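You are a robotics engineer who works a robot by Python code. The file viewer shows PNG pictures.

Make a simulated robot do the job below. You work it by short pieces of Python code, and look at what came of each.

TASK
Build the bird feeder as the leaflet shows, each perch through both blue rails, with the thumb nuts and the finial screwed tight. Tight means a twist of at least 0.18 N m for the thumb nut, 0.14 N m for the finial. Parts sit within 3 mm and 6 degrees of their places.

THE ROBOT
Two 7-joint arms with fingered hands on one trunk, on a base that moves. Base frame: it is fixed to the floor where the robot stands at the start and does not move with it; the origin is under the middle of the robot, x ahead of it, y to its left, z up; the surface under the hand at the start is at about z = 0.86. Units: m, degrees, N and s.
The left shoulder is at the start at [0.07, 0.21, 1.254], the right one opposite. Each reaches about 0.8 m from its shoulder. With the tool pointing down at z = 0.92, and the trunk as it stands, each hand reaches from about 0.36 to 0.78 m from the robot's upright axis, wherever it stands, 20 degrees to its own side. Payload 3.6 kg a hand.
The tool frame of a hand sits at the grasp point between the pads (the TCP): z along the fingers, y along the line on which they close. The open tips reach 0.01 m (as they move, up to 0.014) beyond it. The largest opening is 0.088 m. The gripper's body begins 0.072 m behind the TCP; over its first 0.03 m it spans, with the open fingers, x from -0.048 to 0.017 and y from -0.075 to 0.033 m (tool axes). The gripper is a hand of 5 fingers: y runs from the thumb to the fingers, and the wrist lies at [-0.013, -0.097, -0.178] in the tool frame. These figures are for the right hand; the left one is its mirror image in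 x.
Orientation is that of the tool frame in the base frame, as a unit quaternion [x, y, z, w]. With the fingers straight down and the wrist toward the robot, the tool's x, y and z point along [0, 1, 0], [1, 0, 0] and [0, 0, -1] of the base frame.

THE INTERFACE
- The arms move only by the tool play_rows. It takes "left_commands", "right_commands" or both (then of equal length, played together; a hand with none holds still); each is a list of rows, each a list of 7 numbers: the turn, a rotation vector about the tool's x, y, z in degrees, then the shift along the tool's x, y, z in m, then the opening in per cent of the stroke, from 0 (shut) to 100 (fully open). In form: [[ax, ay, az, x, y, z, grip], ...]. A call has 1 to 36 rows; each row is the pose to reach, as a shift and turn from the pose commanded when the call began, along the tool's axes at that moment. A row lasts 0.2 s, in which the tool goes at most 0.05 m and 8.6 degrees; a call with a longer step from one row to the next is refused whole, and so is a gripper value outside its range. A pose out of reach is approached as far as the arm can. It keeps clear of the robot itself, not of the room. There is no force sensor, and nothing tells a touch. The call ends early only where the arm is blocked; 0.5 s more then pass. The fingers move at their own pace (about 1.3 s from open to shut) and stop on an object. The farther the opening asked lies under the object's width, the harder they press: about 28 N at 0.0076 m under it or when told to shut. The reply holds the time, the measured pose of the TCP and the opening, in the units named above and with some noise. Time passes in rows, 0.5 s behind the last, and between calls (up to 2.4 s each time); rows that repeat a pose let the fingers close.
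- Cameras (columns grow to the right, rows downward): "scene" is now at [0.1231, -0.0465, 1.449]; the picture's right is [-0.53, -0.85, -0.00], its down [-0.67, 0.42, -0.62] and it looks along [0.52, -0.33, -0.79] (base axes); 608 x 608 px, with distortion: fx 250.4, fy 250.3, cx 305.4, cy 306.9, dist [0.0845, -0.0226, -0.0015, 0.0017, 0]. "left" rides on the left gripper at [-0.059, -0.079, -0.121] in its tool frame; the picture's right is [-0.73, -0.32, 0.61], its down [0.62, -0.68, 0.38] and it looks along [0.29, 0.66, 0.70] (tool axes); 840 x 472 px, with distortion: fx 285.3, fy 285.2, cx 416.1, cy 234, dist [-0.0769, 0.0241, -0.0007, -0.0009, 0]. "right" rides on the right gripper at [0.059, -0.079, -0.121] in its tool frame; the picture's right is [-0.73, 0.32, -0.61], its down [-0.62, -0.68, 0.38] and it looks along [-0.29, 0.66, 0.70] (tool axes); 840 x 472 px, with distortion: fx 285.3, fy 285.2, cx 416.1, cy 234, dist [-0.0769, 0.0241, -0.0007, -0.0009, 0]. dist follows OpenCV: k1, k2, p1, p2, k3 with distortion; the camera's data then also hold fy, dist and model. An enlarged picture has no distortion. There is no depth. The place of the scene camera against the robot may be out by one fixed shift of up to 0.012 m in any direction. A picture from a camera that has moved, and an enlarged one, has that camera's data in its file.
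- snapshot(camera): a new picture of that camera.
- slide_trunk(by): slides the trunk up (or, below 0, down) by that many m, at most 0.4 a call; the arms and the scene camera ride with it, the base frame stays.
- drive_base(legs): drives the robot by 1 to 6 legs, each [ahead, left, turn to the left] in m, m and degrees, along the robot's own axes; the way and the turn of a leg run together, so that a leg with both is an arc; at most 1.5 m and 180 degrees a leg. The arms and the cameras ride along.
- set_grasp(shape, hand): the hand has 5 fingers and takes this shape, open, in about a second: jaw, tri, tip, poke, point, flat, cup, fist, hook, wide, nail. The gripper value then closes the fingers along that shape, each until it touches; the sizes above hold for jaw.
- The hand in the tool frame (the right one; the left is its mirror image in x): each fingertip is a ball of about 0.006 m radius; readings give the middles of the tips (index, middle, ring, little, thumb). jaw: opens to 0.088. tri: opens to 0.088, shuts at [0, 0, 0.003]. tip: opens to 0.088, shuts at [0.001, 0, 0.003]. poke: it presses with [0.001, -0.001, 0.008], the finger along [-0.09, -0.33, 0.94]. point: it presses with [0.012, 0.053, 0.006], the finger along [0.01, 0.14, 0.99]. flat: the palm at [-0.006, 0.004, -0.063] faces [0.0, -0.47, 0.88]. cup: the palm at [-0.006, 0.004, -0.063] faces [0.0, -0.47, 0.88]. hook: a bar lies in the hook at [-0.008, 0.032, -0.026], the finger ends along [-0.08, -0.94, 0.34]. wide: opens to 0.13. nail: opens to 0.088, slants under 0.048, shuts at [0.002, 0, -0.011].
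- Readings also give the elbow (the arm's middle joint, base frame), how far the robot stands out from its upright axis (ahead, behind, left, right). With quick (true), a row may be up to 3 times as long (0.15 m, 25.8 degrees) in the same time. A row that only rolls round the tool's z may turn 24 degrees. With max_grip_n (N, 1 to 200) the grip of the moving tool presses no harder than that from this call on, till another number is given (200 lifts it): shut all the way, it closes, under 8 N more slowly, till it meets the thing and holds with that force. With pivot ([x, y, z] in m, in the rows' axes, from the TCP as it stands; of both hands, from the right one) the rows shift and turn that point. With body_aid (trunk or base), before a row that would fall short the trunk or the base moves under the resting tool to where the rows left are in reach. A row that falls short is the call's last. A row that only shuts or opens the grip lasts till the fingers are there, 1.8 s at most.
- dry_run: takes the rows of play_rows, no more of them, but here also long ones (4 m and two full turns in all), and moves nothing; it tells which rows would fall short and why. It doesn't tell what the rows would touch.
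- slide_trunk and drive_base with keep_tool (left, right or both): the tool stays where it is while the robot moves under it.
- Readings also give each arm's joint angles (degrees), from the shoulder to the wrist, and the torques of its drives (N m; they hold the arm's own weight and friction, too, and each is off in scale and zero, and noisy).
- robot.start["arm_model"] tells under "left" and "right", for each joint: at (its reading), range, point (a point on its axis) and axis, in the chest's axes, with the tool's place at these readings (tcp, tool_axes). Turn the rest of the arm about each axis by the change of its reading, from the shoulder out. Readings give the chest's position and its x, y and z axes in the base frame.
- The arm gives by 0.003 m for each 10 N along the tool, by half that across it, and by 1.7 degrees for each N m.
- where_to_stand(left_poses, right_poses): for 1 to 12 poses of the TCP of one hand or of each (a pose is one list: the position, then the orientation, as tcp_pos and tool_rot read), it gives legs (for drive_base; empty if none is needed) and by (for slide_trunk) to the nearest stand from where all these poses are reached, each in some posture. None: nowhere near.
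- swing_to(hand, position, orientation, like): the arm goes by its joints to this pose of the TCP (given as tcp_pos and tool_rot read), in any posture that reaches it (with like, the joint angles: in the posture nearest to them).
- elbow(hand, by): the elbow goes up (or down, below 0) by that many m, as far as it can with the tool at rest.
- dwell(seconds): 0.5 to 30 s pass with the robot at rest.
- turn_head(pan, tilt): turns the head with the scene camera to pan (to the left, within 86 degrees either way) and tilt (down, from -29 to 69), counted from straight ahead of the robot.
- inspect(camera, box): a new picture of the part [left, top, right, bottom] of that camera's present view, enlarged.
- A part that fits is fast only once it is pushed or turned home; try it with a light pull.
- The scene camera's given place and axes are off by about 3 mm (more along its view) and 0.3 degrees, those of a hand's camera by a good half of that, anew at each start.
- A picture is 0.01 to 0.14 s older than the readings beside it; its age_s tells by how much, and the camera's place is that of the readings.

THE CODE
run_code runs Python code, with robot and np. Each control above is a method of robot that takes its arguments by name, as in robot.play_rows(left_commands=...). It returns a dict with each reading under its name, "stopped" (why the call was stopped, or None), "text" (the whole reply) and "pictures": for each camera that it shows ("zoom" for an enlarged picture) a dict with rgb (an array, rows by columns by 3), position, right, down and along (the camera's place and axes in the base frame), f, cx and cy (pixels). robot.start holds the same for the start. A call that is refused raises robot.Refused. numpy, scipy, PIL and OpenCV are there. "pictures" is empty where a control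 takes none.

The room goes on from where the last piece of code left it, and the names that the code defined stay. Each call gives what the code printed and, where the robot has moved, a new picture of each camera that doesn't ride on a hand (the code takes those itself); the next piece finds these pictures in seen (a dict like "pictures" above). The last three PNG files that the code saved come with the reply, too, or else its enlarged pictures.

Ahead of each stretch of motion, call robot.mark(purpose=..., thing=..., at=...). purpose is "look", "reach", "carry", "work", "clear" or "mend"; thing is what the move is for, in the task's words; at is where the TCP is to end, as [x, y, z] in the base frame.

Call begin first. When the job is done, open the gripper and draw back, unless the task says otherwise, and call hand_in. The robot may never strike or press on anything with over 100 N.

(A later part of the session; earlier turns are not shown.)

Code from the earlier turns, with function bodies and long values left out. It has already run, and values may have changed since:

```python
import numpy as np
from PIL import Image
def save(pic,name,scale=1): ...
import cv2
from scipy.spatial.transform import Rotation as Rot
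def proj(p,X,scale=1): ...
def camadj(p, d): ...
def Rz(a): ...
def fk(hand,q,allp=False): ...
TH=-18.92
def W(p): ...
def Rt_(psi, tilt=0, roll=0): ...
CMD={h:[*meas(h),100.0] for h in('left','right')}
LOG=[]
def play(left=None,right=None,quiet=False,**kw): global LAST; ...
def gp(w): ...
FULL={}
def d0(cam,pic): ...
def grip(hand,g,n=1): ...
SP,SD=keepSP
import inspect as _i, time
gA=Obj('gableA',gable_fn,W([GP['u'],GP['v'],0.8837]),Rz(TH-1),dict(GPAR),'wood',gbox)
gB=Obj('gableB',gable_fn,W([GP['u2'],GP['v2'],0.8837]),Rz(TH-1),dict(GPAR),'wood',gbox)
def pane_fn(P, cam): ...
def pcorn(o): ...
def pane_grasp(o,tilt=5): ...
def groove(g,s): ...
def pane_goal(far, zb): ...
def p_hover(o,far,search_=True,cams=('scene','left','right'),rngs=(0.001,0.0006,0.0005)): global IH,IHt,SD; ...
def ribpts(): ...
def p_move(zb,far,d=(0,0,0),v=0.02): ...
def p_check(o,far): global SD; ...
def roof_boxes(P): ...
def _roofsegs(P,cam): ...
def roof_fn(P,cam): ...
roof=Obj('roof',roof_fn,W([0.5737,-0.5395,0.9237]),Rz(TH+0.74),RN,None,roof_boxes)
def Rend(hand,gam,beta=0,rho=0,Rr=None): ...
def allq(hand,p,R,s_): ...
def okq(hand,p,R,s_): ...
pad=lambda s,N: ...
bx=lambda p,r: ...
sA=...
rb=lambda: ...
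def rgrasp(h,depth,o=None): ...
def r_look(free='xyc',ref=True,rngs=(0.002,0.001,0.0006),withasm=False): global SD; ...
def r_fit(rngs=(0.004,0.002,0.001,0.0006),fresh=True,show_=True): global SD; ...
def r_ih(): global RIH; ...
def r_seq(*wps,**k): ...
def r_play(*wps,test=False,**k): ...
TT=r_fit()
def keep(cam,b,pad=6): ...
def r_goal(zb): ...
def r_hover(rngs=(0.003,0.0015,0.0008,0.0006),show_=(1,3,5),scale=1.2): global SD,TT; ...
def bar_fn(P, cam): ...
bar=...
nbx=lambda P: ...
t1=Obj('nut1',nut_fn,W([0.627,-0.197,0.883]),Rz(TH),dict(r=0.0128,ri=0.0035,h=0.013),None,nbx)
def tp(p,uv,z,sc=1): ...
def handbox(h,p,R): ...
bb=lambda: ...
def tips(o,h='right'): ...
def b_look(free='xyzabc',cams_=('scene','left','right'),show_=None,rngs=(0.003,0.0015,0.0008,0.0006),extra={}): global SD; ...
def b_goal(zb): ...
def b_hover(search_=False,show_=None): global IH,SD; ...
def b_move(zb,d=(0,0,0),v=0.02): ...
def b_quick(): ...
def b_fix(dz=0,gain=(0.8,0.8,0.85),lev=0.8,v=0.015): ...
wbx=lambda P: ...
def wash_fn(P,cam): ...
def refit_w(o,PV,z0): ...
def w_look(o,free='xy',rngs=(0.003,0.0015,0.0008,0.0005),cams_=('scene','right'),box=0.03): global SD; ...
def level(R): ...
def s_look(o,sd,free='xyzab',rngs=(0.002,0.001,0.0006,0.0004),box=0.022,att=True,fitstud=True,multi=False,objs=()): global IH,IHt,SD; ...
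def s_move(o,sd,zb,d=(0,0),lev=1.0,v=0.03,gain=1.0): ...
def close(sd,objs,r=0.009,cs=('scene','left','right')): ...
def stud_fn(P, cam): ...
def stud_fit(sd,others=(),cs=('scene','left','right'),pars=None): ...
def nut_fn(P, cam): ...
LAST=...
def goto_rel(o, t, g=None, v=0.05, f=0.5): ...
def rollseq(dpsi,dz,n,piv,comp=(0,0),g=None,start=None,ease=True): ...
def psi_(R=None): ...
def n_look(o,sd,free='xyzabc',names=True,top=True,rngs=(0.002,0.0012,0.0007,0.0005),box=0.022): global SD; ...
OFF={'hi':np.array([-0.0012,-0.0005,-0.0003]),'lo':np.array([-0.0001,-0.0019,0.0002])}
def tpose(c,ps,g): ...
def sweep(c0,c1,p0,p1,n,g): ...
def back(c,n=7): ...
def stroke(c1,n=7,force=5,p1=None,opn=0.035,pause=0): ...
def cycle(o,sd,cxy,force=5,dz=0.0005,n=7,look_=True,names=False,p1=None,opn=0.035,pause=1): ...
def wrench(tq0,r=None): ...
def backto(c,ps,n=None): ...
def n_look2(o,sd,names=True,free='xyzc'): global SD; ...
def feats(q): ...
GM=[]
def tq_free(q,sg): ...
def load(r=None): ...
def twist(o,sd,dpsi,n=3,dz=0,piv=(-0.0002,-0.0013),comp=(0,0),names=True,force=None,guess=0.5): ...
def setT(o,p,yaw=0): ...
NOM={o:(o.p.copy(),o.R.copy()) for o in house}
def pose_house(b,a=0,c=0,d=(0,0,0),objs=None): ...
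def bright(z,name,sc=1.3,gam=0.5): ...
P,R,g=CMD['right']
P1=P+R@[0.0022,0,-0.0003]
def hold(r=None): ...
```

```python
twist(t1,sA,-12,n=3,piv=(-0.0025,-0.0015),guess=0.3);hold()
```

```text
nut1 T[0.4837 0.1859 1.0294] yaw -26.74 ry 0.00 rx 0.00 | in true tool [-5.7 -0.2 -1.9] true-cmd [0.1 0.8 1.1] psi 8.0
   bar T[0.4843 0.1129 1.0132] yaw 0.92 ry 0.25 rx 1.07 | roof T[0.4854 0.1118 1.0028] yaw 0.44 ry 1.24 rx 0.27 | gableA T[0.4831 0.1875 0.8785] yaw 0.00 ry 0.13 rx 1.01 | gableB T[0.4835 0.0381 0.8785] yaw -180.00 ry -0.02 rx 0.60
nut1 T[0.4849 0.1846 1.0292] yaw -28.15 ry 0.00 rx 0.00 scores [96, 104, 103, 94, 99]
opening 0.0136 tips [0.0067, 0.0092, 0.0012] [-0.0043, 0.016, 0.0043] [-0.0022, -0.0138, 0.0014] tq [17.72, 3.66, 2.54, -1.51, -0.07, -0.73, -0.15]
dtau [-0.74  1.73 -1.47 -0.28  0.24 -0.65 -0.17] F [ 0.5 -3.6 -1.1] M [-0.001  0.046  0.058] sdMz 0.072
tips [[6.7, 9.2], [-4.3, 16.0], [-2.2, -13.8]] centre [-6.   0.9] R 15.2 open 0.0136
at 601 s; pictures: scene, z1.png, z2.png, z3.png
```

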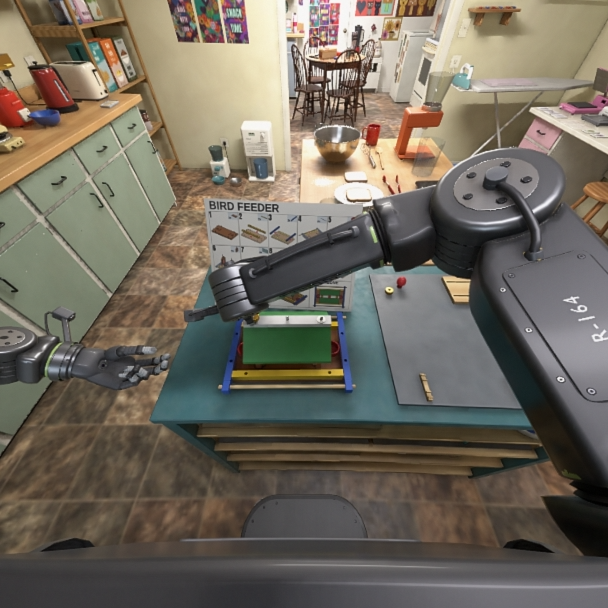

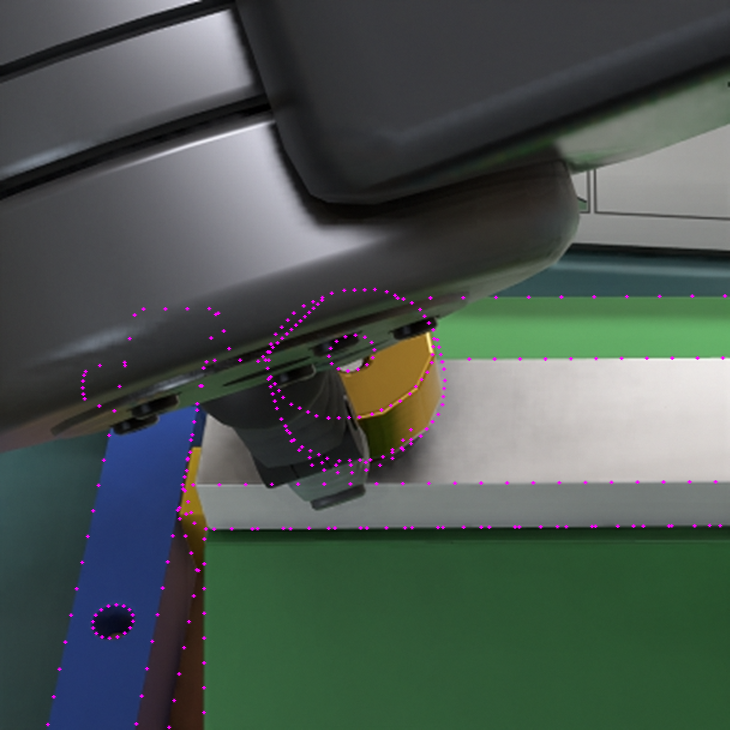

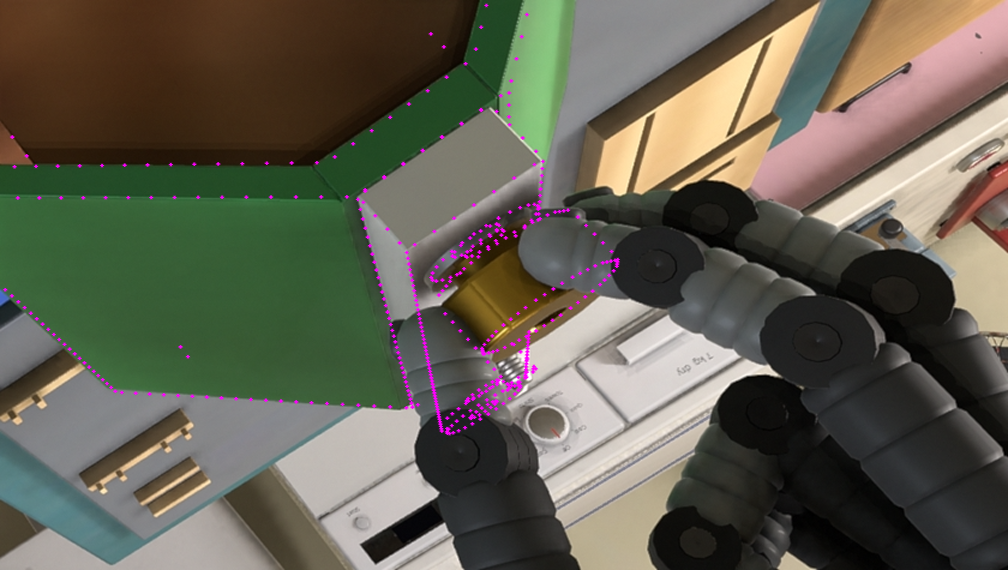

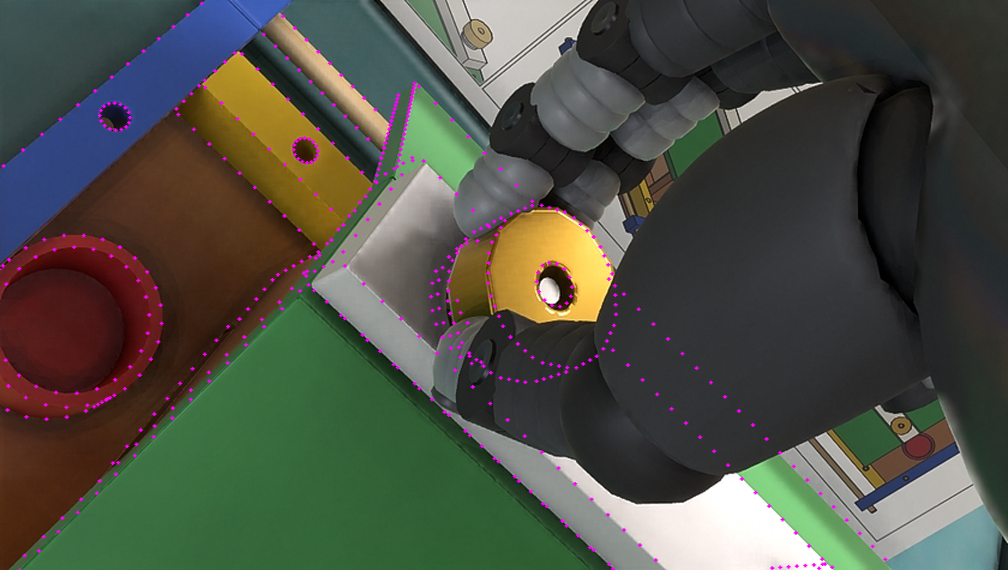

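```python
r=play(right=grip('right',gp(0.036)),max_grip_n=24)
t1.p=W([0.483,0.1873,1.0297]);t1.R=Rz(TH-20)
for o in(gA,gB,roof,bar): o.p,o.R=NOM[o][0].copy(),NOM[o][1].copy()
roof.p=W([0.485,0.1138,1.0022]);roof.R=Rz(TH)@Rot.from_euler('y',1.2,degrees=True).as_matrix()
n_look2(t1,sA);load()
q=np.array(LAST['right_joint angles']);p,R,pts,axs=fk('right',q,True);J=np.vstack([np.cross(axs,p-pts).T,axs.T]);print((R.T@J[:3]).round(3));print((R.T@J[3:]).round(3))
```

```text
t 603.1 stopped: None
  right T [0.4827 0.1904 1.0281] err mm [-0.3 -0.5  1.6] deg [ 0.04 -0.16  0.21] open 0.0371 q [103.1, -0.3, -112.2, 99.4, 60.0, -69.2, 102.2] tq [18.46, 1.89, 4.05, -1.41, -0.29, -0.06, 0.03]
nut1 T[0.483  0.1872 1.0297] yaw -13.87 ry 0.00 rx 0.00 | in true tool [-3.5 -0.8 -2.9] true-cmd [ 0.2 -0.1  0.2] psi 8.0
   bar T[0.4838 0.1132 1.0131] yaw 0.66 ry 0.12 rx 0.01 | roof T[0.4853 0.1136 1.002 ] yaw 0.55 ry 1.19 rx -0.15 | gableA T[0.4835 0.1876 0.8785] yaw -0.30 ry -0.37 rx 0.23 | gableB T[0.4834 0.0377 0.8785] yaw -180.00 ry 0.12 rx 0.15
nut1 T[0.483  0.1872 1.0297] yaw -11.79 ry 0.00 rx 0.00 scores [186, 188, 186, 181, 182]
dtau [ 0.01 -0.05  0.04 -0.18  0.02  0.02  0.01] F [0.1 0.2 0. ] M [-0.007  0.027 -0.016] sdMz 0.072
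[[-0.034 -0.382  0.324  0.085 -0.029  0.196  0.03 ]
 [ 0.23   0.264 -0.026 -0.369 -0.157 -0.045  0.01 ]
 [-0.4   -0.073 -0.315  0.099  0.088  0.011 -0.008]]
[[-0.989 -0.035 -0.14   0.406  0.914  0.211 -0.   ]
 [-0.149  0.22   0.965 -0.149  0.056  0.781  0.602]
 [-0.002  0.975 -0.222 -0.902  0.402 -0.588  0.799]]
at 603 s; pictures: scene, z1.png, z2.png, z3.png
```

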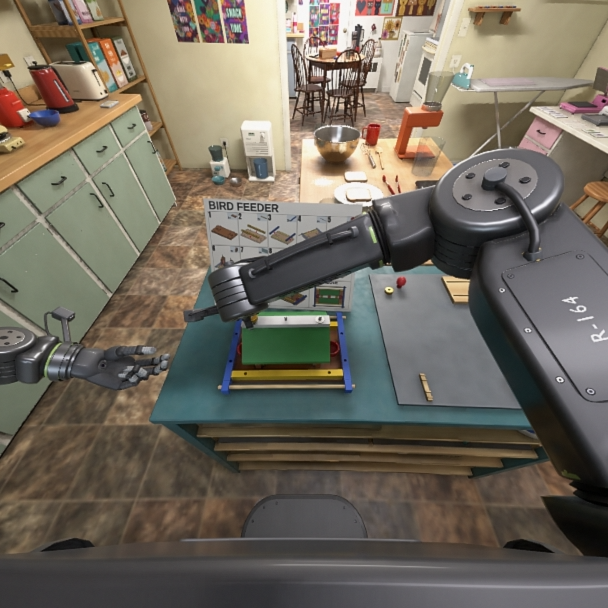

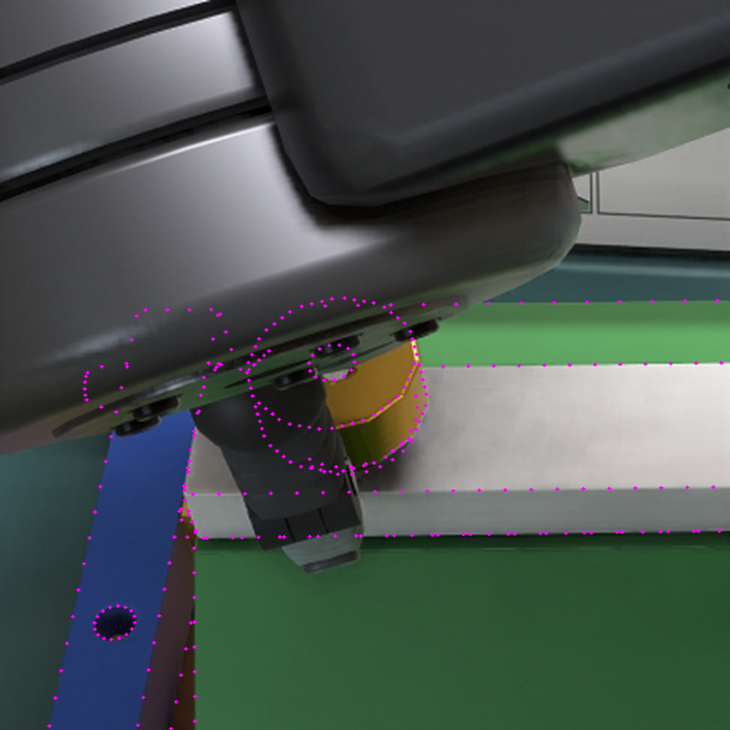

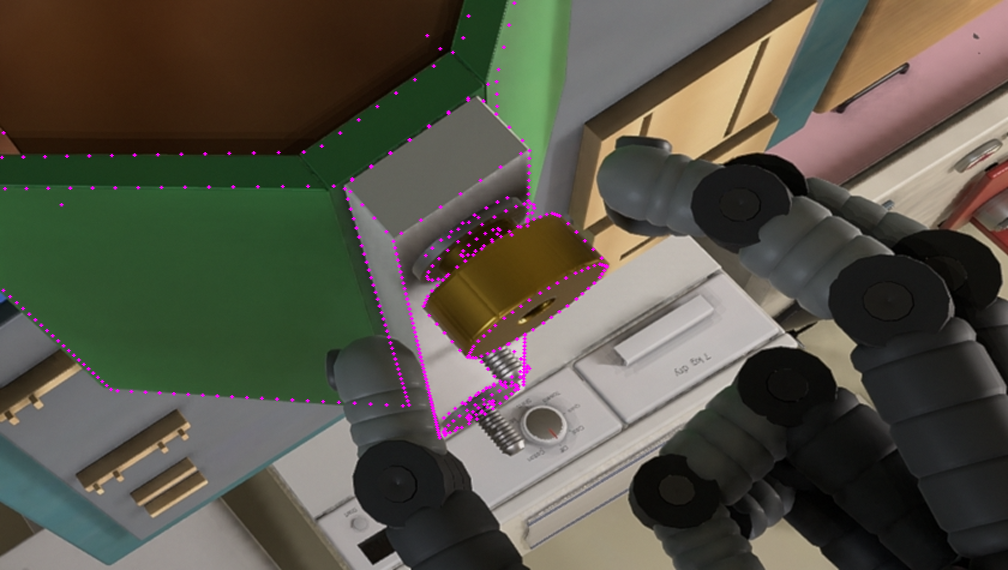

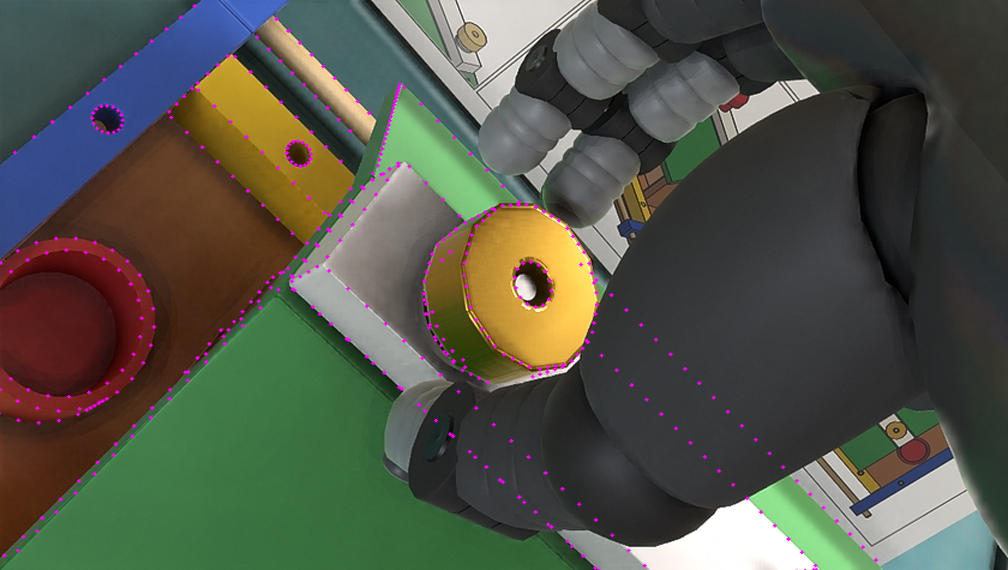

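```python
import os,glob
fs=sorted(glob.glob('*_zoom.png'),key=lambda s:int(s.split('_')[0]));print(os.getcwd(),len(fs),fs[-5:])
im=Image.open(fs[-1]);print(im.info, im.size)
for j in range(7): print(j,np.round(GM[j][-1],3))
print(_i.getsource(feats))
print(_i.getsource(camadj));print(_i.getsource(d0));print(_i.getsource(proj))
```

```text
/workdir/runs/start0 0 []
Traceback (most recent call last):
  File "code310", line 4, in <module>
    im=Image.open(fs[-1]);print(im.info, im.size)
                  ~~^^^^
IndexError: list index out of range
at 603 s; pictures: none, as the robot has not moved
```

```python
for j in range(7): print(j,np.round(GM[j],3))
print(len(LOG))
rows=[]
for k in range(1,len(LOG)):
    r,C=LOG[k];r0,C0=LOG[k-1]
    if 'right_joint angles' not in r or 'right_joint angles' not in r0: continue
    q=np.array(r['right_joint angles']);dq=q-np.array(r0['right_joint angles']);dt=np.array(r['right_joint torques'])-tq_free(q,np.zeros(7))
    rows.append((r['time'],dq,dt,C['right'][2],r['right_opening']))
for t,dq,dt,g,op in rows[-60:]: print(t,'g%3d'%g,'dq',dq[3:].round(1),'dt',dt[3:].round(2))
```

```text
0 [ 2.778  0.055  0.034  0.329 -0.     0.    -0.294  1.557  0.588 -0.294  6.381  0.921  2.01   6.381 -0.182 -1.787  2.262 -0.182  2.288 -1.349  2.715  2.288 -0.144  0.125  2.731 -0.144  0.283 -0.029
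 -0.878  0.121]
1 [ 2.827 -0.215  0.186  0.684  0.597 -0.     6.478 -0.293  2.044  6.478 -0.12  -1.93   2.259 -0.12   2.179 -0.407  2.69   2.179  0.645 -1.443  2.727  0.645  0.658 -1.527  0.034  0.098]
2 [ 0.598 -0.019  0.139  0.248  0.006 -0.    -0.064 -0.199  0.184 -0.064  1.802 -0.355  0.541  1.802  0.073 -0.017  0.556  0.073  0.282  0.084 -0.059  0.035]
3 [ 0.6   -0.063  0.055  0.186  0.184 -0.     1.91  -0.198  0.562  1.91   0.041  0.695  0.572  0.041  0.182  0.463 -0.119  0.033]
4 [ 0.056  0.029  0.154  0.231  0.    -0.     0.001 -0.031  0.015  0.001  0.277 -0.029 -0.02  -0.003]
5 [ 0.056  0.007  0.17   0.22   0.015 -0.     0.278 -0.059  0.038  0.003]
6 [ 0.     0.053  0.011 -0.008 -0.011  0.006]
248
459.2 g  0 dq [-0.2  0.2  0.1 -0.2] dt [ 0.19 -0.02 -0.44 -0.05]
460.9 g  0 dq [ 5.   5.  -6.2 -4.7] dt [ 0.14  0.03 -0.07 -0.03]
465.4 g  0 dq [ -0.1 -14.2 -31.4  58.2] dt [ 0.24 -0.03 -0.    0.04]
466.7 g  0 dq [-1.7  3.4  5.6 -2.6] dt [-0.13  0.04  0.03 -0.03]
467.7 g  0 dq [-0.3 -1.1  1.   0.5] dt [-0.2  -0.03  0.01  0.01]
468.4 g  0 dq [-0.4 -0.9  0.3  0.1] dt [-0.06 -0.05  0.01  0.04]
470.0 g 35 dq [0. 0. 0. 0.] dt [-0.    0.03  0.01  0.  ]
474.9 g 35 dq [-12.2   9.9  29.8 -39.5] dt [-0.36 -0.04  0.05  0.03]
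476.3 g 35 dq [-2.3 -2.7  2.7  4.1] dt [-0.23 -0.06 -0.15  0.02]
477.2 g  0 dq [-0.1  0.1  0.   0. ] dt [ 0.21  0.08 -0.25 -0.12]
479.0 g  0 dq [ 5.2  4.7 -7.7 -7.4] dt [-0.16  0.02 -0.06 -0.05]
483.6 g  0 dq [ 27.8 -13.8 -26.7  32.1] dt [ 0.03 -0.06  0.03  0.06]
484.7 g  0 dq [-3.8  8.4  3.9 -5.1] dt [-0.11  0.05 -0.04 -0.05]
485.5 g  0 dq [-0.3 -0.6  0.2  0.1] dt [ 0.07 -0.06  0.01  0.04]
486.6 g  0 dq [-0.4 -1.4  0.5  0.4] dt [ 0.17 -0.06 -0.06  0.06]
488.2 g 35 dq [0.1 0.  0.  0. ] dt [ 0.09  0.02 -0.04 -0.01]
491.1 g 56 dq [-44.2  43.3   9.5 -81.3] dt [-0.32 -0.04  0.02  0.04]
493.7 g 43 dq [-4.1  0.8  2.5 -3.1] dt [ 0.07 -0.04  0.05  0.02]
494.3 g 43 dq [-0.2  0.1 -0.2 -0.4] dt [-0.21  0.06 -0.05 -0.07]
495.8 g  0 dq [0. 0. 0. 0.] dt [ 0.15  0.02 -0.02  0.04]
500.6 g  0 dq [  1.2  15.9 -39.9 -38.7] dt [ 0.28 -0.    0.06  0.07]
501.6 g  0 dq [-0.4 -0.6  0.3 -0.3] dt [ 0.25 -0.02  0.04 -0.03]
502.2 g  0 dq [-0.2  0.   0.1 -0.1] dt [-0.23  0.01  0.01 -0.07]
503.1 g  0 dq [-0.4 -0.2  0.  -0.3] dt [-0.27 -0.01  0.02 -0.06]
504.0 g  0 dq [ 0.  -0.2  0.2 -0.2] dt [-0.27  0.03 -0.09 -0.07]
504.7 g  0 dq [-0.5 -0.1  0.  -0.3] dt [-0.35 -0.1   0.05 -0.01]
507.4 g  0 dq [ 27.8 -56.1 -10.9 189.8] dt [-0.41  0.07 -0.15  0.01]
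509.3 g 40 dq [-0.1  0.  -0.1  0.2] dt [ 0.1   0.    0.01 -0.  ]
512.0 g 40 dq [ -30.5   57.6    7.8 -194.5] dt [-0.11 -0.01 -0.07 -0.07]
516.3 g 39 dq [ 33.1 -63.3  -6.4 186.3] dt [ 0.04  0.05  0.01 -0.01]
522.2 g 39 dq [ 0.  -1.3 -0.4 -0.5] dt [-0.02  0.04  0.01  0.01]
527.9 g 39 dq [0.1 0.9 0.7 0.9] dt [ 0.09 -0.    0.02 -0.01]
533.6 g 39 dq [-0.3 -0.4 -0.8 -1.1] dt [ 0.03 -0.    0.02 -0.02]
539.8 g 39 dq [0.4 1.3 1.2 1.2] dt [-0.05  0.    0.01 -0.  ]
545.8 g 39 dq [ 0.  -1.7 -1.2 -0.5] dt [ 0.03  0.01 -0.01 -0.01]
552.2 g 39 dq [ 0.1 -0.2  0.1  0.2] dt [-0.06 -0.01 -0.   -0.02]
558.4 g 39 dq [0.1 1.5 1.3 0.4] dt [0.23 0.02 0.   0.01]
564.3 g 39 dq [-0.3 -1.  -1.4 -0.8] dt [-0.06  0.04 -0.01 -0.  ]
569.1 g  0 dq [ 0.1 -0.2  0.1  0.3] dt [ 0.06 -0.   -0.08  0.07]
570.6 g 39 dq [-0.1  0.1  0.  -0.2] dt [ 0.18 -0.01 -0.    0.03]
572.2 g 39 dq [ -1.1  27.4  47.  -93.5] dt [-0.17  0.02  0.03 -0.03]
572.8 g 39 dq [ 0.2  0.1  0.  -0.1] dt [ 0.16  0.03 -0.05 -0.03]
575.3 g  0 dq [ 0.4 -0.3  0.   0.5] dt [ 0.31 -0.01  0.14  0.01]
576.5 g  0 dq [  5.1 -21.6  -6.5  40. ] dt [-0.01 -0.1   0.1   0.11]
577.7 g  0 dq [  1.7  -7.8 -14.1  25. ] dt [-0.25 -0.05 -0.02 -0.01]
579.1 g  0 dq [ -5.5   2.8 -25.7  28.7] dt [-0.17  0.12 -0.18  0.01]
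580.9 g 39 dq [ 0.   0.   0.  -0.1] dt [ 0.06 -0.   -0.02  0.01]
583.8 g 39 dq [ -31.7   61.5    9.  -182.2] dt [-0.   -0.02 -0.01 -0.07]
585.4 g  0 dq [-0.2  0.  -0.1 -0.1] dt [ 0.15  0.06 -0.   -0.01]
586.7 g  0 dq [15.6 -7.4 20.2 30.2] dt [0.08 0.   0.18 0.12]
587.9 g  0 dq [ 7.5 -8.3 11.3 23.3] dt [-0.14  0.08 -0.16  0.14]
589.3 g  0 dq [  7.6 -20.1   9.   42.7] dt [-0.26 -0.03 -0.18  0.16]
590.7 g  0 dq [  5.1 -22.8 -12.4  37.3] dt [ 0.83  0.22 -0.03  0.05]
592.9 g  0 dq [-6.6  5.1  2.1 -7.6] dt [ 0.09  0.08 -0.07 -0.08]
595.0 g 40 dq [  7.4 -10.2 -19.5  38.5] dt [ 0.01 -0.02 -0.05  0.04]
596.9 g  0 dq [ 0.1 -0.4  0.1  0.1] dt [ 0.13 -0.    0.1   0.08]
598.7 g 32 dq [-0.1  0.1 -0.2  0. ] dt [-0.03 -0.01 -0.04  0.05]
600.1 g  0 dq [ 0.   0.  -0.1  0.2] dt [-0.39  0.02 -0.2  -0.16]
601.4 g  0 dq [-1.8  1.1 -8.8  9.9] dt [-0.28  0.24 -0.65 -0.17]
603.1 g 40 dq [-0.1  0.2  0.  -0.1] dt [-0.18  0.02  0.02  0.01]
at 603 s; pictures: none, as the robot has not moved
```

```python
def wrench(r,sg=np.array([0.5,0.5,0.15,0.2,0.045,0.05,0.045]),pm=(0.1,0.1,2)):
    q=np.array(r['right_joint angles']);p,R,pts,axs=fk('right',q,True);J=np.vstack([R.T@np.cross(axs,p-pts).T,R.T@axs.T]);dt=np.array(r['right_joint torques'])-tq_free(q,np.zeros(7))
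    A=np.vstack([J.T/sg[:,None],np.diag([1/15,1/15,1/15,1/pm[0],1/pm[1],1/pm[2]])]);w=np.linalg.lstsq(A,np.r_[dt/sg,np.zeros(6)],rcond=None)[0];return w,np.sqrt(np.diag(np.linalg.inv(A.T@A)))
for r,C in LOG:
    if 'right_joint angles' not in r: continue
    w,s_=wrench(r,pm=(0.3,0.3,0.3))
    if np.abs(w[:3]).max()>3.0 or r['time']>574:
        ft=np.array(r['right_fingertips'])*1000
        print(r['time'],r['right_shape'],'g%.0f'%C['right'][2],r['right_opening'],'F',w[:3].round(1),'M',w[3:].round(2),ft[0].round(1),ft[1].round(1),ft[4].round(1))
```

```text
21.9 jaw g0 0.006 F [ 4.  -0.6  9.2] M [-0.16  0.04  0.61] [5.6 7.7 2.3] [-11.3  10.4   3.6] [ -3.6 -14.3   3. ]
34.9 tri g0 0.0085 F [-0.1 -0.2  9.8] M [-0.24  0.1  -0.14] [ 6.9 10.3  3.3] [-7.4  9.5  3.7] [ -0.9 -12.6   2.2]
39.5 tri g0 0.006 F [ 3.4 -1.3 13.1] M [-0.39  0.13  0.28] [5.9 1.7 0.6] [-8.3  0.3  0.4] [ 1.1 -3.5 -0.8]
53.0 tri g0 0.0086 F [3.4 1.6 8.3] M [-0.01 -0.34  0.16] [ 7.2 10.6  2.4] [-5.9 11.   3.6] [  0.  -11.1   2.1]
62.2 tri g0 0.0086 F [-2.1 -0.4 13.7] M [-0.14  0.19 -0.19] [ 4.2 10.9  2.5] [-7.6 11.7  3.3] [ -1.9 -10.4   1.6]
82.4 tri g12 0.0126 F [0.8 0.5 5. ] M [ 0.03 -0.18  0.01] [ 7.3 10.8  3.6] [-6.6 12.1  2.9] [  0.8 -12.    2.1]
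104.4 tri g12 0.0106 F [-0.3  0.2  4.4] M [-0.41  0.1  -0.13] [ 8.8 11.2  3.6] [-7.2 11.9  3.2] [ -0.2 -14.6   3.6]
249.3 tri g23 0.0315 F [ 1.  -1.1  5.9] M [-0.32 -0.26  0.12] [ 7.3 21.   3.4] [-8.1 19.2  2.7] [ -1.1 -23.7   1.8]
251.3 tri g23 0.0303 F [ 1.  -1.3  7.6] M [-0.32 -0.27  0.11] [ 7.  21.4  3.8] [-7.6 18.5  3.1] [ -0.1 -23.    1.3]
270.3 tri g23 0.0337 F [-1.9 -0.1  3.5] M [-0.04  0.2  -0.06] [ 7.9 21.5  3.3] [-7.5 20.8  2.9] [  1.2 -23.7   2.7]
290.6 tri g23 0.0334 F [0.6 0.4 4. ] M [-0.24 -0.    0.06] [ 7.2 22.7  3.5] [-7.4 20.7  2.7] [  1.4 -24.9   2.8]
313.7 tri g0 0.0072 F [ 5.3 -0.2  4.2] M [-0.13 -0.28  0.32] [6.6 6.9 2.6] [-9.4  6.1  3.2] [  0.3 -12.5   2.7]
338.2 tri g0 0.0033 F [-3.6 -3.4 10.1] M [-0.8   0.34 -0.32] [6.9 6.2 3. ] [-5.8  5.9  2.7] [  1.6 -13.8   2.6]
342.1 tri g0 0.0037 F [-0.8 -0.8  4.3] M [-0.22 -0.07 -0.01] [7.9 4.9 3.9] [-8.1  6.1  3.3] [ -0.2 -14.1   2.3]
368.0 tri g0 0.0005 F [ 2.5 -0.1  3.6] M [-0.11 -0.37  0.14] [6.3 5.4 3.8] [-7.2  4.1  3.4] [ 0.4 -7.8  1.7]
375.2 tri g27 0.0237 F [-0.  -3.2 -2.8] M [-0.28 -0.06  0.06] [ 6.7 18.3  3.2] [-7.1 18.2  3.7] [  0.8 -18.    2.5]
423.6 tri g0 0.0007 F [1.9 1.3 4. ] M [-0.07 -0.17  0.09] [7.5 4.9 3.8] [-7.3  5.2  4.4] [  0.  -11.6   2.3]
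423.8 tri g0 0.0007 F [0.9 0.7 3.4] M [-0.15 -0.08  0.08] [7.5 4.9 3.8] [-7.3  5.2  4.4] [  0.  -11.6   2.3]
427.2 tri g0 0.0007 F [1.7 1.  3.6] M [-0.03 -0.18  0.12] [7.5 4.9 3.8] [-7.3  5.2  4.4] [  0.  -11.6   2.3]
436.7 tri g43 0.0362 F [-0.   3.7  3.2] M [ 0.22 -0.01  0.03] [ 6.8 25.   3.6] [-7.  24.7  3. ] [  0.2 -25.7   2.1]
437.8 tri g0 0.0189 F [0.1 1.8 3.2] M [ 0.08 -0.05  0.01] [ 8.1 13.4  3.3] [-7.  15.8  3.7] [  0.1 -18.5   3.2]
448.3 tri g0 0.0172 F [1.6 0.1 3.4] M [-0.16 -0.24  0.15] [ 8.1 13.4  3.3] [-7.1 15.2  3.4] [  0.6 -16.9   2.8]
458.4 nail g35 0.0303 F [0.1 1.6 4. ] M [ 0.15  0.11 -0.15] [  1.8  21.  -11. ] [ -7.6  -2.8 -39.1] [  0.8 -21.9 -11.7]
459.2 nail g0 0.0182 F [0.9 0.6 4.4] M [ 0.13 -0.12  0.03] [  2.2  12.9 -11.2] [ -7.   -2.7 -40.5] [  2.3 -15.8 -10.6]
474.9 nail g35 0.0299 F [-0.5  2.6  3. ] M [0.01 0.   0.05] [  2.1  21.3 -10.2] [ -6.5  -2.6 -39.4] [  1.5 -22.3 -11.1]
476.3 nail g35 0.0301 F [-0.3  2.   4.3] M [-0.05 -0.08  0.09] [  1.2  21.4 -11.2] [ -6.5  -2.6 -39.4] [  1.5 -22.3 -11.1]
575.3 tri g0 0.018 F [ 0.8 -2.5 -2.8] M [-0.3  -0.14  0.08] [ 7.1 14.6  3.6] [-7.1 13.7  3.4] [  0.  -16.    2.2]
576.5 tri g0 0.0176 F [ 0.7 -0.4 -2.2] M [-0.11 -0.16  0.18] [ 7.1 14.6  3.6] [-7.1 13.7  3.4] [ -0.4 -15.9   2.2]
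577.7 tri g0 0.0175 F [ 0.8  1.  -0.4] M [ 0.17 -0.17  0.07] [ 7.1 14.6  3.6] [-7.9 13.1  3.7] [  0.  -16.2   2. ]
579.1 tri g0 0.0163 F [0.5 0.2 1.1] M [-0.02 -0.22  0.17] [ 7.1 14.6  3.6] [-6.1 12.5  3.1] [  0.  -16.2   2. ]
580.9 tri g40 0.0343 F [-0.3 -0.2 -0.3] M [-0.02  0.04 -0.01] [ 7.7 23.4  4.2] [-7.2 23.   3.2] [ -0.8 -24.9   3.5]
583.8 tri g40 0.0345 F [ 0.2 -0.4  0.5] M [-0.11 -0.07 -0.03] [ 7.7 23.4  4.2] [-7.2 23.   3.2] [ -0.8 -24.9   3.5]
585.4 tri g0 0.0159 F [-0.4  0.8 -0.3] M [ 0.11  0.08 -0.07] [ 7.9 14.4  3.4] [-6.9 12.8  3.4] [ -1.5 -17.1   2.5]
586.7 tri g0 0.0152 F [ 0.6 -0.1 -0.3] M [-0.04 -0.18  0.25] [ 8.5 13.4  4.1] [-6.9 12.8  3.4] [ -2.2 -16.7   2.2]
587.9 tri g0 0.0152 F [-0.1  0.7 -0.1] M [0.3  0.11 0.09] [ 8.5 13.4  4.1] [-6.9 12.8  3.4] [ -1.  -16.1   1.9]
589.3 tri g0 0.0135 F [0.4 2.7 1.9] M [ 0.32 -0.2   0.31] [ 5.  12.9  3.3] [-8.6 11.   2.5] [ -1.6 -17.    2.8]
590.7 tri g0 0.0045 F [ 0.5 -2.7  0.3] M [-0.23  0.03  0.04] [7.3 7.  3.3] [-7.9  6.   1.6] [ 0.4 -1.7  1. ]
592.9 tri g0 0.0 F [-0.3 -1.  -1.4] M [ 0.16  0.02 -0.1 ] [7.3 7.  3.3] [-8.   3.9  2.3] [ 0.9 -0.4  0.7]
595.0 tri g41 0.0361 F [1.3 0.4 1.3] M [-0.1  -0.21  0.17] [ 6.6 23.9  2.3] [-7.2 23.4  3.1] [ -0.2 -25.    2.5]
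596.9 tri g0 0.0132 F [ 1.1 -0.1  0.2] M [-0.08 -0.08  0.11] [ 9.5 12.4  3.8] [-8.8 11.5  2. ] [ -1.  -15.9   2.6]
598.7 tri g33 0.0285 F [1.2 0.2 0.2] M [-0.03 -0.2   0.17] [ 8.6 20.2  3.9] [-7.5 21.1  3.4] [ -0.5 -21.2   2.8]
600.1 tri g0 0.015 F [-1.4  0.6 -1.1] M [ 0.29 -0.02 -0.14] [ 7.7 11.8  3.4] [-7.9 13.9  3.1] [  1.7 -15.    2. ]
601.4 tri g0 0.0136 F [-3.8  0.4  0.9] M [ 0.15  0.03 -0.08] [6.7 9.2 1.2] [-4.3 16.   4.3] [ -2.2 -13.8   1.4]
603.1 tri g41 0.0371 F [ 0.3  0.5 -0. ] M [ 0.1  -0.04  0.03] [ 6.4 24.3  3. ] [-7.3 23.8  3.4] [ -0.6 -25.    2. ]
at 603 s; pictures: none, as the robot has not moved
```

```python
OFF0=dict(OFF)
c=W([0.483,0.1872,1.0297])
P,R,g=CMD['right'];R1=Rt_(38);P1=c-R1@np.array([-0.0004,-0.001,-0.0027])-W([0.0004,-0.0003,0.0003])
n=4;t=np.cumsum([0.6,1,1,0.6])/3.2
s=[(P+(P1-P)*a,Rt_(8+30*a),g) for a in t]
robot.mark(purpose="work",thing="left thumb nut (tighten)",at=P1.tolist())
r=play(right=s,max_grip_n=15);n_look(t1,sA,free='xyzc',names=False);save(SP[2][0],'z1.png',1)
```

```text
t 604.5 stopped: None
  right T [0.4825 0.1886 1.0256] err mm [-0.6  0.2 -1.1] deg [ 0.11 -0.03  0.3 ] open 0.0371 q [103.9, 7.4, -114.5, 102.0, 60.1, -47.3, 73.8] tq [18.65, 2.01, 4.04, -0.98, -0.2, 0.14, -0.01]
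nut1 T[0.4829 0.1871 1.0297] yaw -15.15 ry 0.00 rx 0.00 | in true tool [-1.4 -1.3 -3.2] true-cmd [-0.1  0.6 -0.2] psi 38.0
   bar T[0.4838 0.1131 1.0131] yaw 0.70 ry 0.24 rx 0.06 | roof T[0.4851 0.1135 1.0022] yaw 0.42 ry 1.17 rx -0.25 | gableA T[0.4834 0.1875 0.8785] yaw -0.30 ry -0.28 rx 0.37 | gableB T[0.4834 0.0378 0.8785] yaw -180.00 ry 0.10 rx 0.30
at 604 s; pictures: scene, z1.png
```

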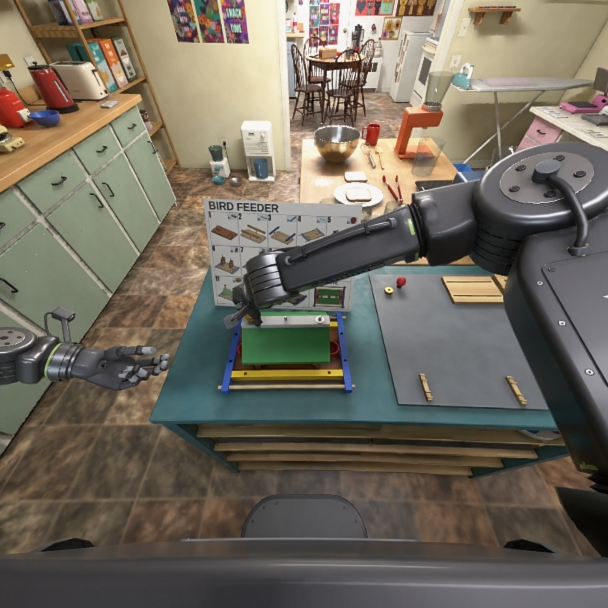

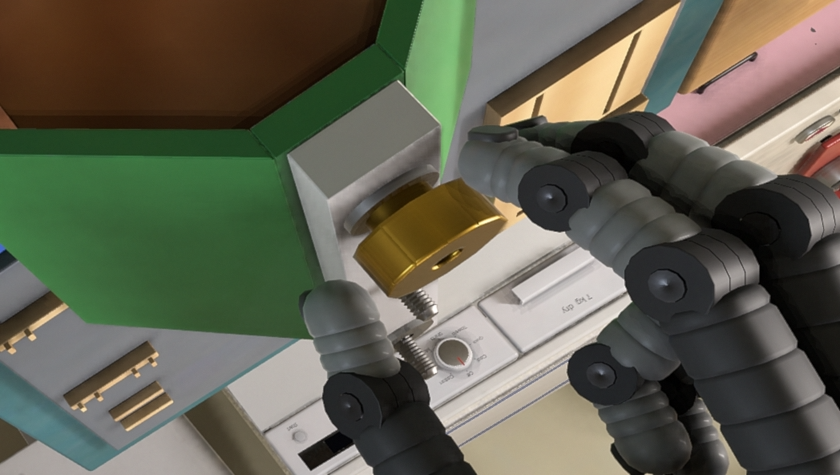

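```python
HIST=[]
def rec(o,lbox=None,tag=''):
    f=FULL['right'];P,R,_=CMD['right'];uv=proj(f,np.array([P+R@x for x in bx([0,0,0],0.024)]))
    zr=robot.inspect(camera='right',box=RBOX)['pictures']['zoom'];zl=robot.inspect(camera='left',box=lbox or LBOX)['pictures']['zoom']
    HIST.append(dict(r=LAST,zr=zr,zl=zl,psi=psi_(),p=o.p.copy(),R=o.R.copy(),tag=tag))
    w,s_=wrench(LAST,sg=np.array([0.25,0.25,0.09,0.1,0.02,0.02,0.018]),pm=(0.06,0.06,2));q=np.array(LAST['right_joint angles'])
    print('dt',(np.array(LAST['right_joint torques'])-tq_free(q,np.zeros(7))).round(2),'F',w[:3].round(1),'M',w[3:].round(3),'sd',s_[5].round(3));hold()
    a=[h for h in HIST[-2:]]
    Image.fromarray(np.vstack([np.hstack([cv2.resize(h[k]['rgb'].astype(np.uint8),(840,472)) for k in('zl','zr')]) for h in a])).save('z1.png')
def dwell(t=1.0):
    global LAST
    LAST=robot.dwell(seconds=t);LOG.append((LAST,{h:list(CMD[h]) for h in CMD}));return LAST
uv=proj(FULL['left'],t1.p-[0,0,0.005])[0] if proj(FULL['left'],t1.p-[0,0,0.005]).ndim>1 else proj(FULL['left'],t1.p-[0,0,0.005]);print(uv)
LBOX=[int(uv[0]-70),int(uv[1]-39),int(uv[0]+70),int(uv[1]+40)]
uv=proj(FULL['right'],np.atleast_2d(t1.p))[0];print(uv);RBOX=[int(uv[0]-120),int(uv[1]-68),int(uv[0]+120),int(uv[1]+67)]
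r=play(right=grip('right',0),max_grip_n=15);n_look(t1,sA,free='xyzc',names=False);rec(t1)
```

```text
[573.5959 255.9164]
[414.4359 288.0309]
t 605.9 stopped: None
  right T [0.4823 0.1887 1.0254] err mm [-0.9  0.2 -1.3] deg [0.14 0.08 0.3 ] open 0.0206 q [103.9, 7.4, -114.5, 102.0, 60.1, -47.3, 73.9] tq [19.05, 2.45, 4.36, -1.26, -0.31, 0.1, 0.05]
nut1 T[0.483  0.1871 1.0296] yaw -18.66 ry 0.00 rx 0.00 | in true tool [-1.8 -1.2 -3.3] true-cmd [-0.3  0.8 -0.5] psi 38.0
   bar T[0.4839 0.1133 1.0129] yaw 0.62 ry 0.11 rx 0.10 | roof T[0.4852 0.1137 1.0022] yaw 0.32 ry 1.21 rx -0.32 | gableA T[0.4834 0.1875 0.8785] yaw -0.30 ry -0.08 rx 0.34 | gableB T[0.4835 0.0378 0.8785] yaw -180.00 ry -0.16 rx 0.25
dt [ 0.17  0.84  0.18 -0.08 -0.08  0.01  0.03] F [-0.4  0.  -0.6] M [-0.051  0.045  0.002] sd 0.034
tips [[8.0, 13.8], [-7.0, 15.8], [-0.4, -16.2]] centre [-1.4  0.3] R 16.5 open 0.0206
at 606 s; pictures: scene, z1.png
```

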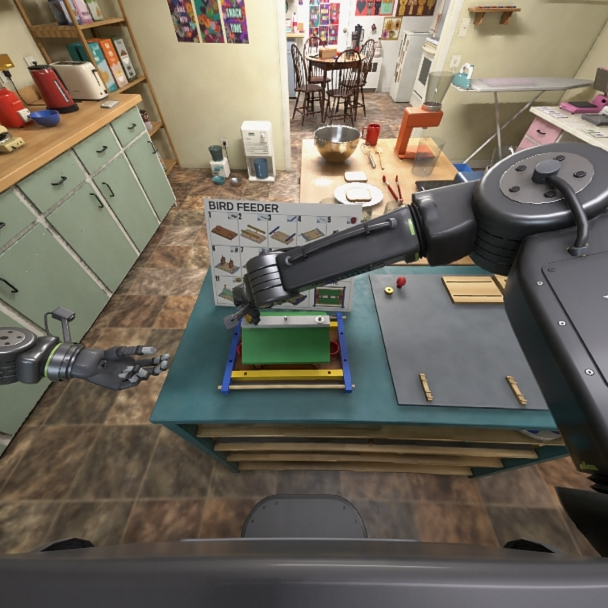

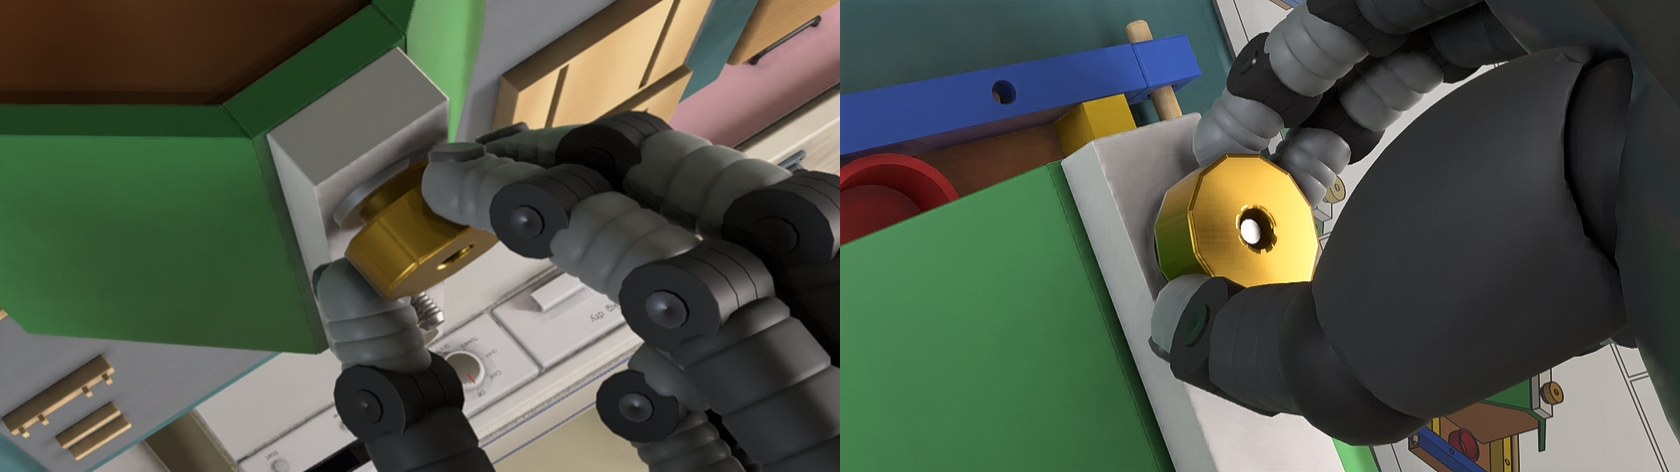

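```python
def tw(o,sd,dpsi,piv=(-0.001,-0.001),comp=(0,0),dz=0,n=2,guess=0.3,force=None):
    s=rollseq(dpsi,dz,n,piv,comp=comp,g=0,ease=False);kw={} if force is None else dict(max_grip_n=force)
    r=play(right=s+[s[-1]]*4,quiet=True,**kw);o.R=Rz(dpsi*guess)@o.R
    n_look(o,sd,free='xyzc',names=False);rec(o)
tw(t1,sA,-10,comp=(-0.0007,0.0007))
```

```text
nut1 T[0.483  0.1873 1.0295] yaw -17.80 ry 0.00 rx 0.00 | in true tool [-2.3 -0.5 -3.1] true-cmd [-0.3  0.6 -0.2] psi 28.0
   bar T[0.4834 0.1134 1.0129] yaw 0.20 ry 0.12 rx 0.09 | roof T[0.4847 0.1139 1.0021] yaw -0.04 ry 1.22 rx -0.25 | gableA T[0.4833 0.1878 0.8785] yaw -0.30 ry -0.10 rx 0.19 | gableB T[0.4835 0.0379 0.8785] yaw -180.00 ry -0.07 rx 0.21
dt [ 0.64 -0.39  0.05  0.23  0.1  -0.03  0.07] F [ 0.2 -0.9 -0.6] M [-0.021 -0.019  0.095] sd 0.035
tips [[8.0, 13.8], [-7.0, 15.8], [-1.2, -14.8]] centre [-1.3  1. ] R 15.8 open 0.0183
at 607 s; pictures: scene, z1.png
```

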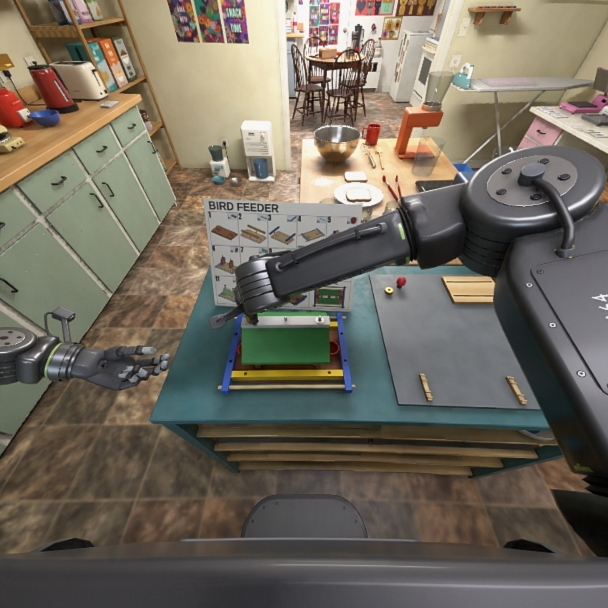

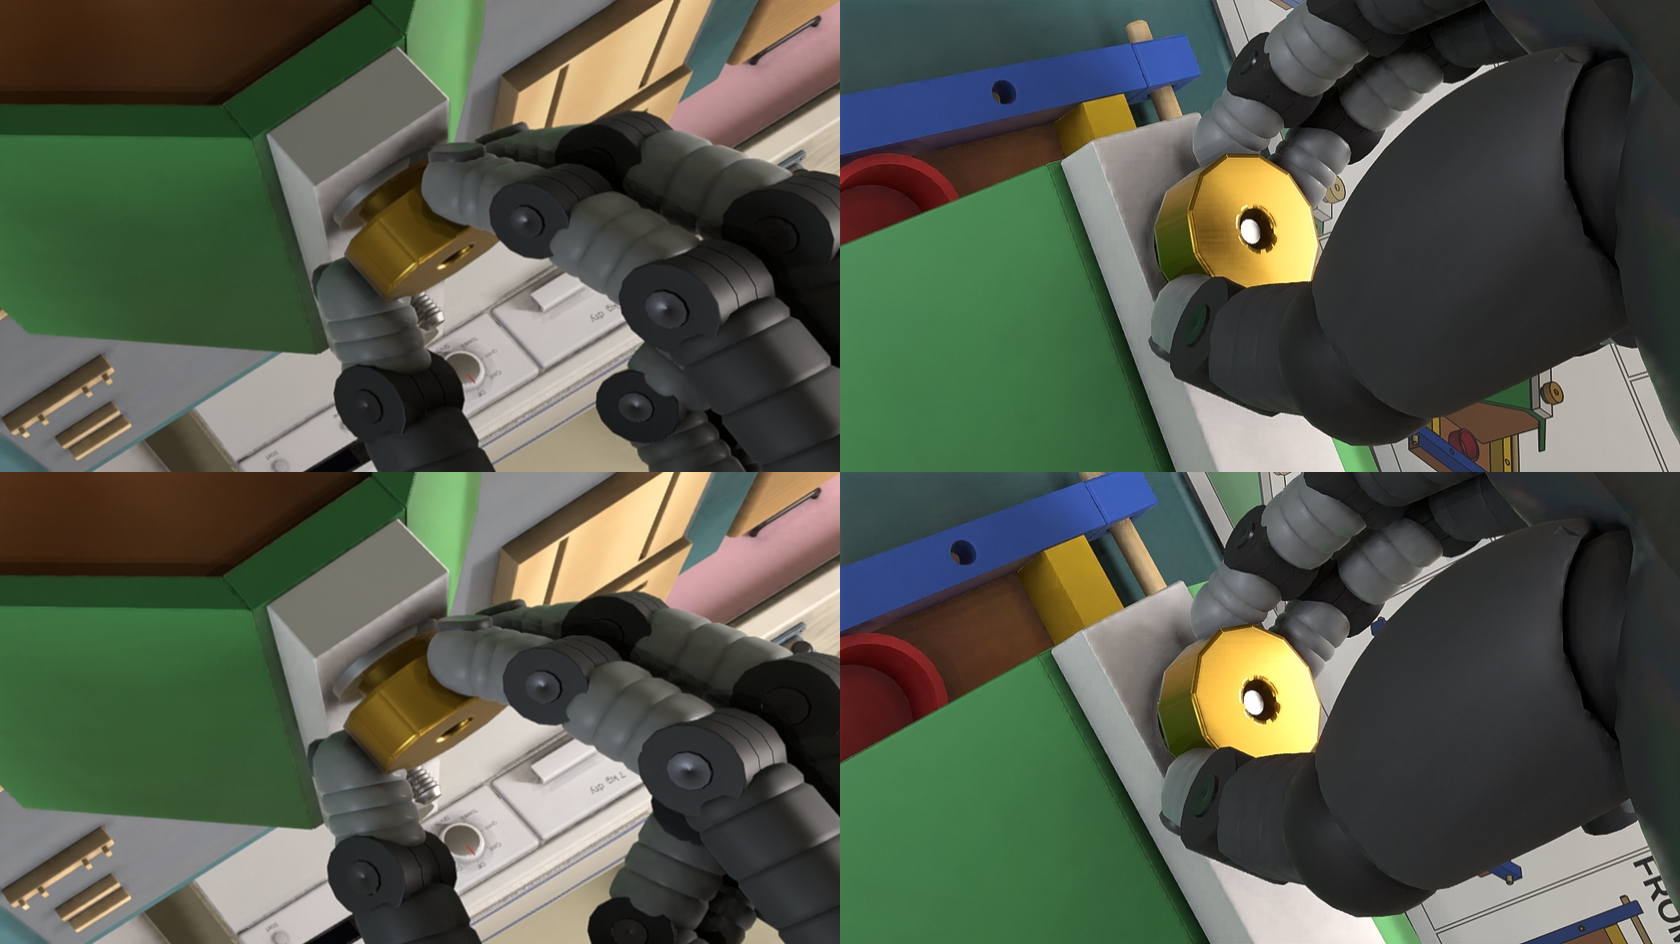

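```python
dwell(2.0);n_look(t1,sA,free='xyzc',names=False);rec(t1)
def shift(a,b,key,box):
    x0,y0,x1,y1=box;A=cv2.cvtColor(a[key]['rgb'].astype(np.uint8),cv2.COLOR_RGB2GRAY).astype(np.float32);B=cv2.cvtColor(b[key]['rgb'].astype(np.uint8),cv2.COLOR_RGB2GRAY).astype(np.float32)
    m=cv2.matchTemplate(B[y0-30:y1+30,x0-30:x1+30],A[y0:y1,x0:x1],cv2.TM_CCOEFF_NORMED);j,i=np.unravel_index(m.argmax(),m.shape)
    sx=0.5*(m[j,i-1]-m[j,i+1])/(m[j,i-1]-2*m[j,i]+m[j,i+1]) if 0<i<60 else 0;sy=0.5*(m[j-1,i]-m[j+1,i])/(m[j-1,i]-2*m[j,i]+m[j+1,i]) if 0<j<60 else 0
    return np.round([i-30+sx,j-30+sy,m.max()],2)
print(HIST[0]['zr']['rgb'].shape)
z=HIST[0]['zr'];P,R=TT['right']
for a,b in((0,1),(1,2)):
    print('thumb',shift(HIST[a],HIST[b],'zr',(330,295,375,360)),'index',shift(HIST[a],HIST[b],'zr',(385,45,450,140)),'middle',shift(HIST[a],HIST[b],'zr',(460,105,520,170)))
z=HIST[-1]['zr'];P,R,_=CMD['right'];X=P+R@[0,-0.016,0];print((proj(z,np.array([X+R@[0.001,0,0],X+R@[0,0.001,0],X+R@[0,0,0.001]]))-proj(z,X[None])).round(1))
```

```text
nut1 T[0.4831 0.1876 1.0295] yaw -18.66 ry 0.00 rx 0.00 | in true tool [-2. -0. -3.] true-cmd [-0.6  0.3 -0.2] psi 28.0
   bar T[0.4829 0.1137 1.0131] yaw -0.14 ry 0.12 rx -0.08 | roof T[0.4844 0.1142 1.0021] yaw -0.28 ry 1.20 rx -0.29 | gableA T[0.4833 0.188  0.8785] yaw -0.30 ry -0.32 rx -0.13 | gableB T[0.4835 0.038  0.8785] yaw -180.00 ry -0.02 rx 0.31
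dt [0.57 0.04 0.18 0.13 0.08 0.06 0.14] F [ 0.5 -0.4 -0.5] M [-0.021  0.034  0.125] sd 0.035
tips [[8.0, 13.8], [-7.7, 15.3], [0.5, -14.5]] centre [-1.1  1.1] R 15.7 open 0.0174
(475, 840, 3)
thumb [10.06 -1.87  0.97] index [-2.86  1.04  0.84] middle [-1.15  1.12  0.97]
thumb [-5.21 -7.42  0.99] index [-0.79 -1.75  0.95] middle [4.94 4.64 0.96]
[[-5.1 -3.8]
 [ 2.5 -5.8]
 [-3.8  1.3]]
at 609 s; pictures: scene, z1.png
```

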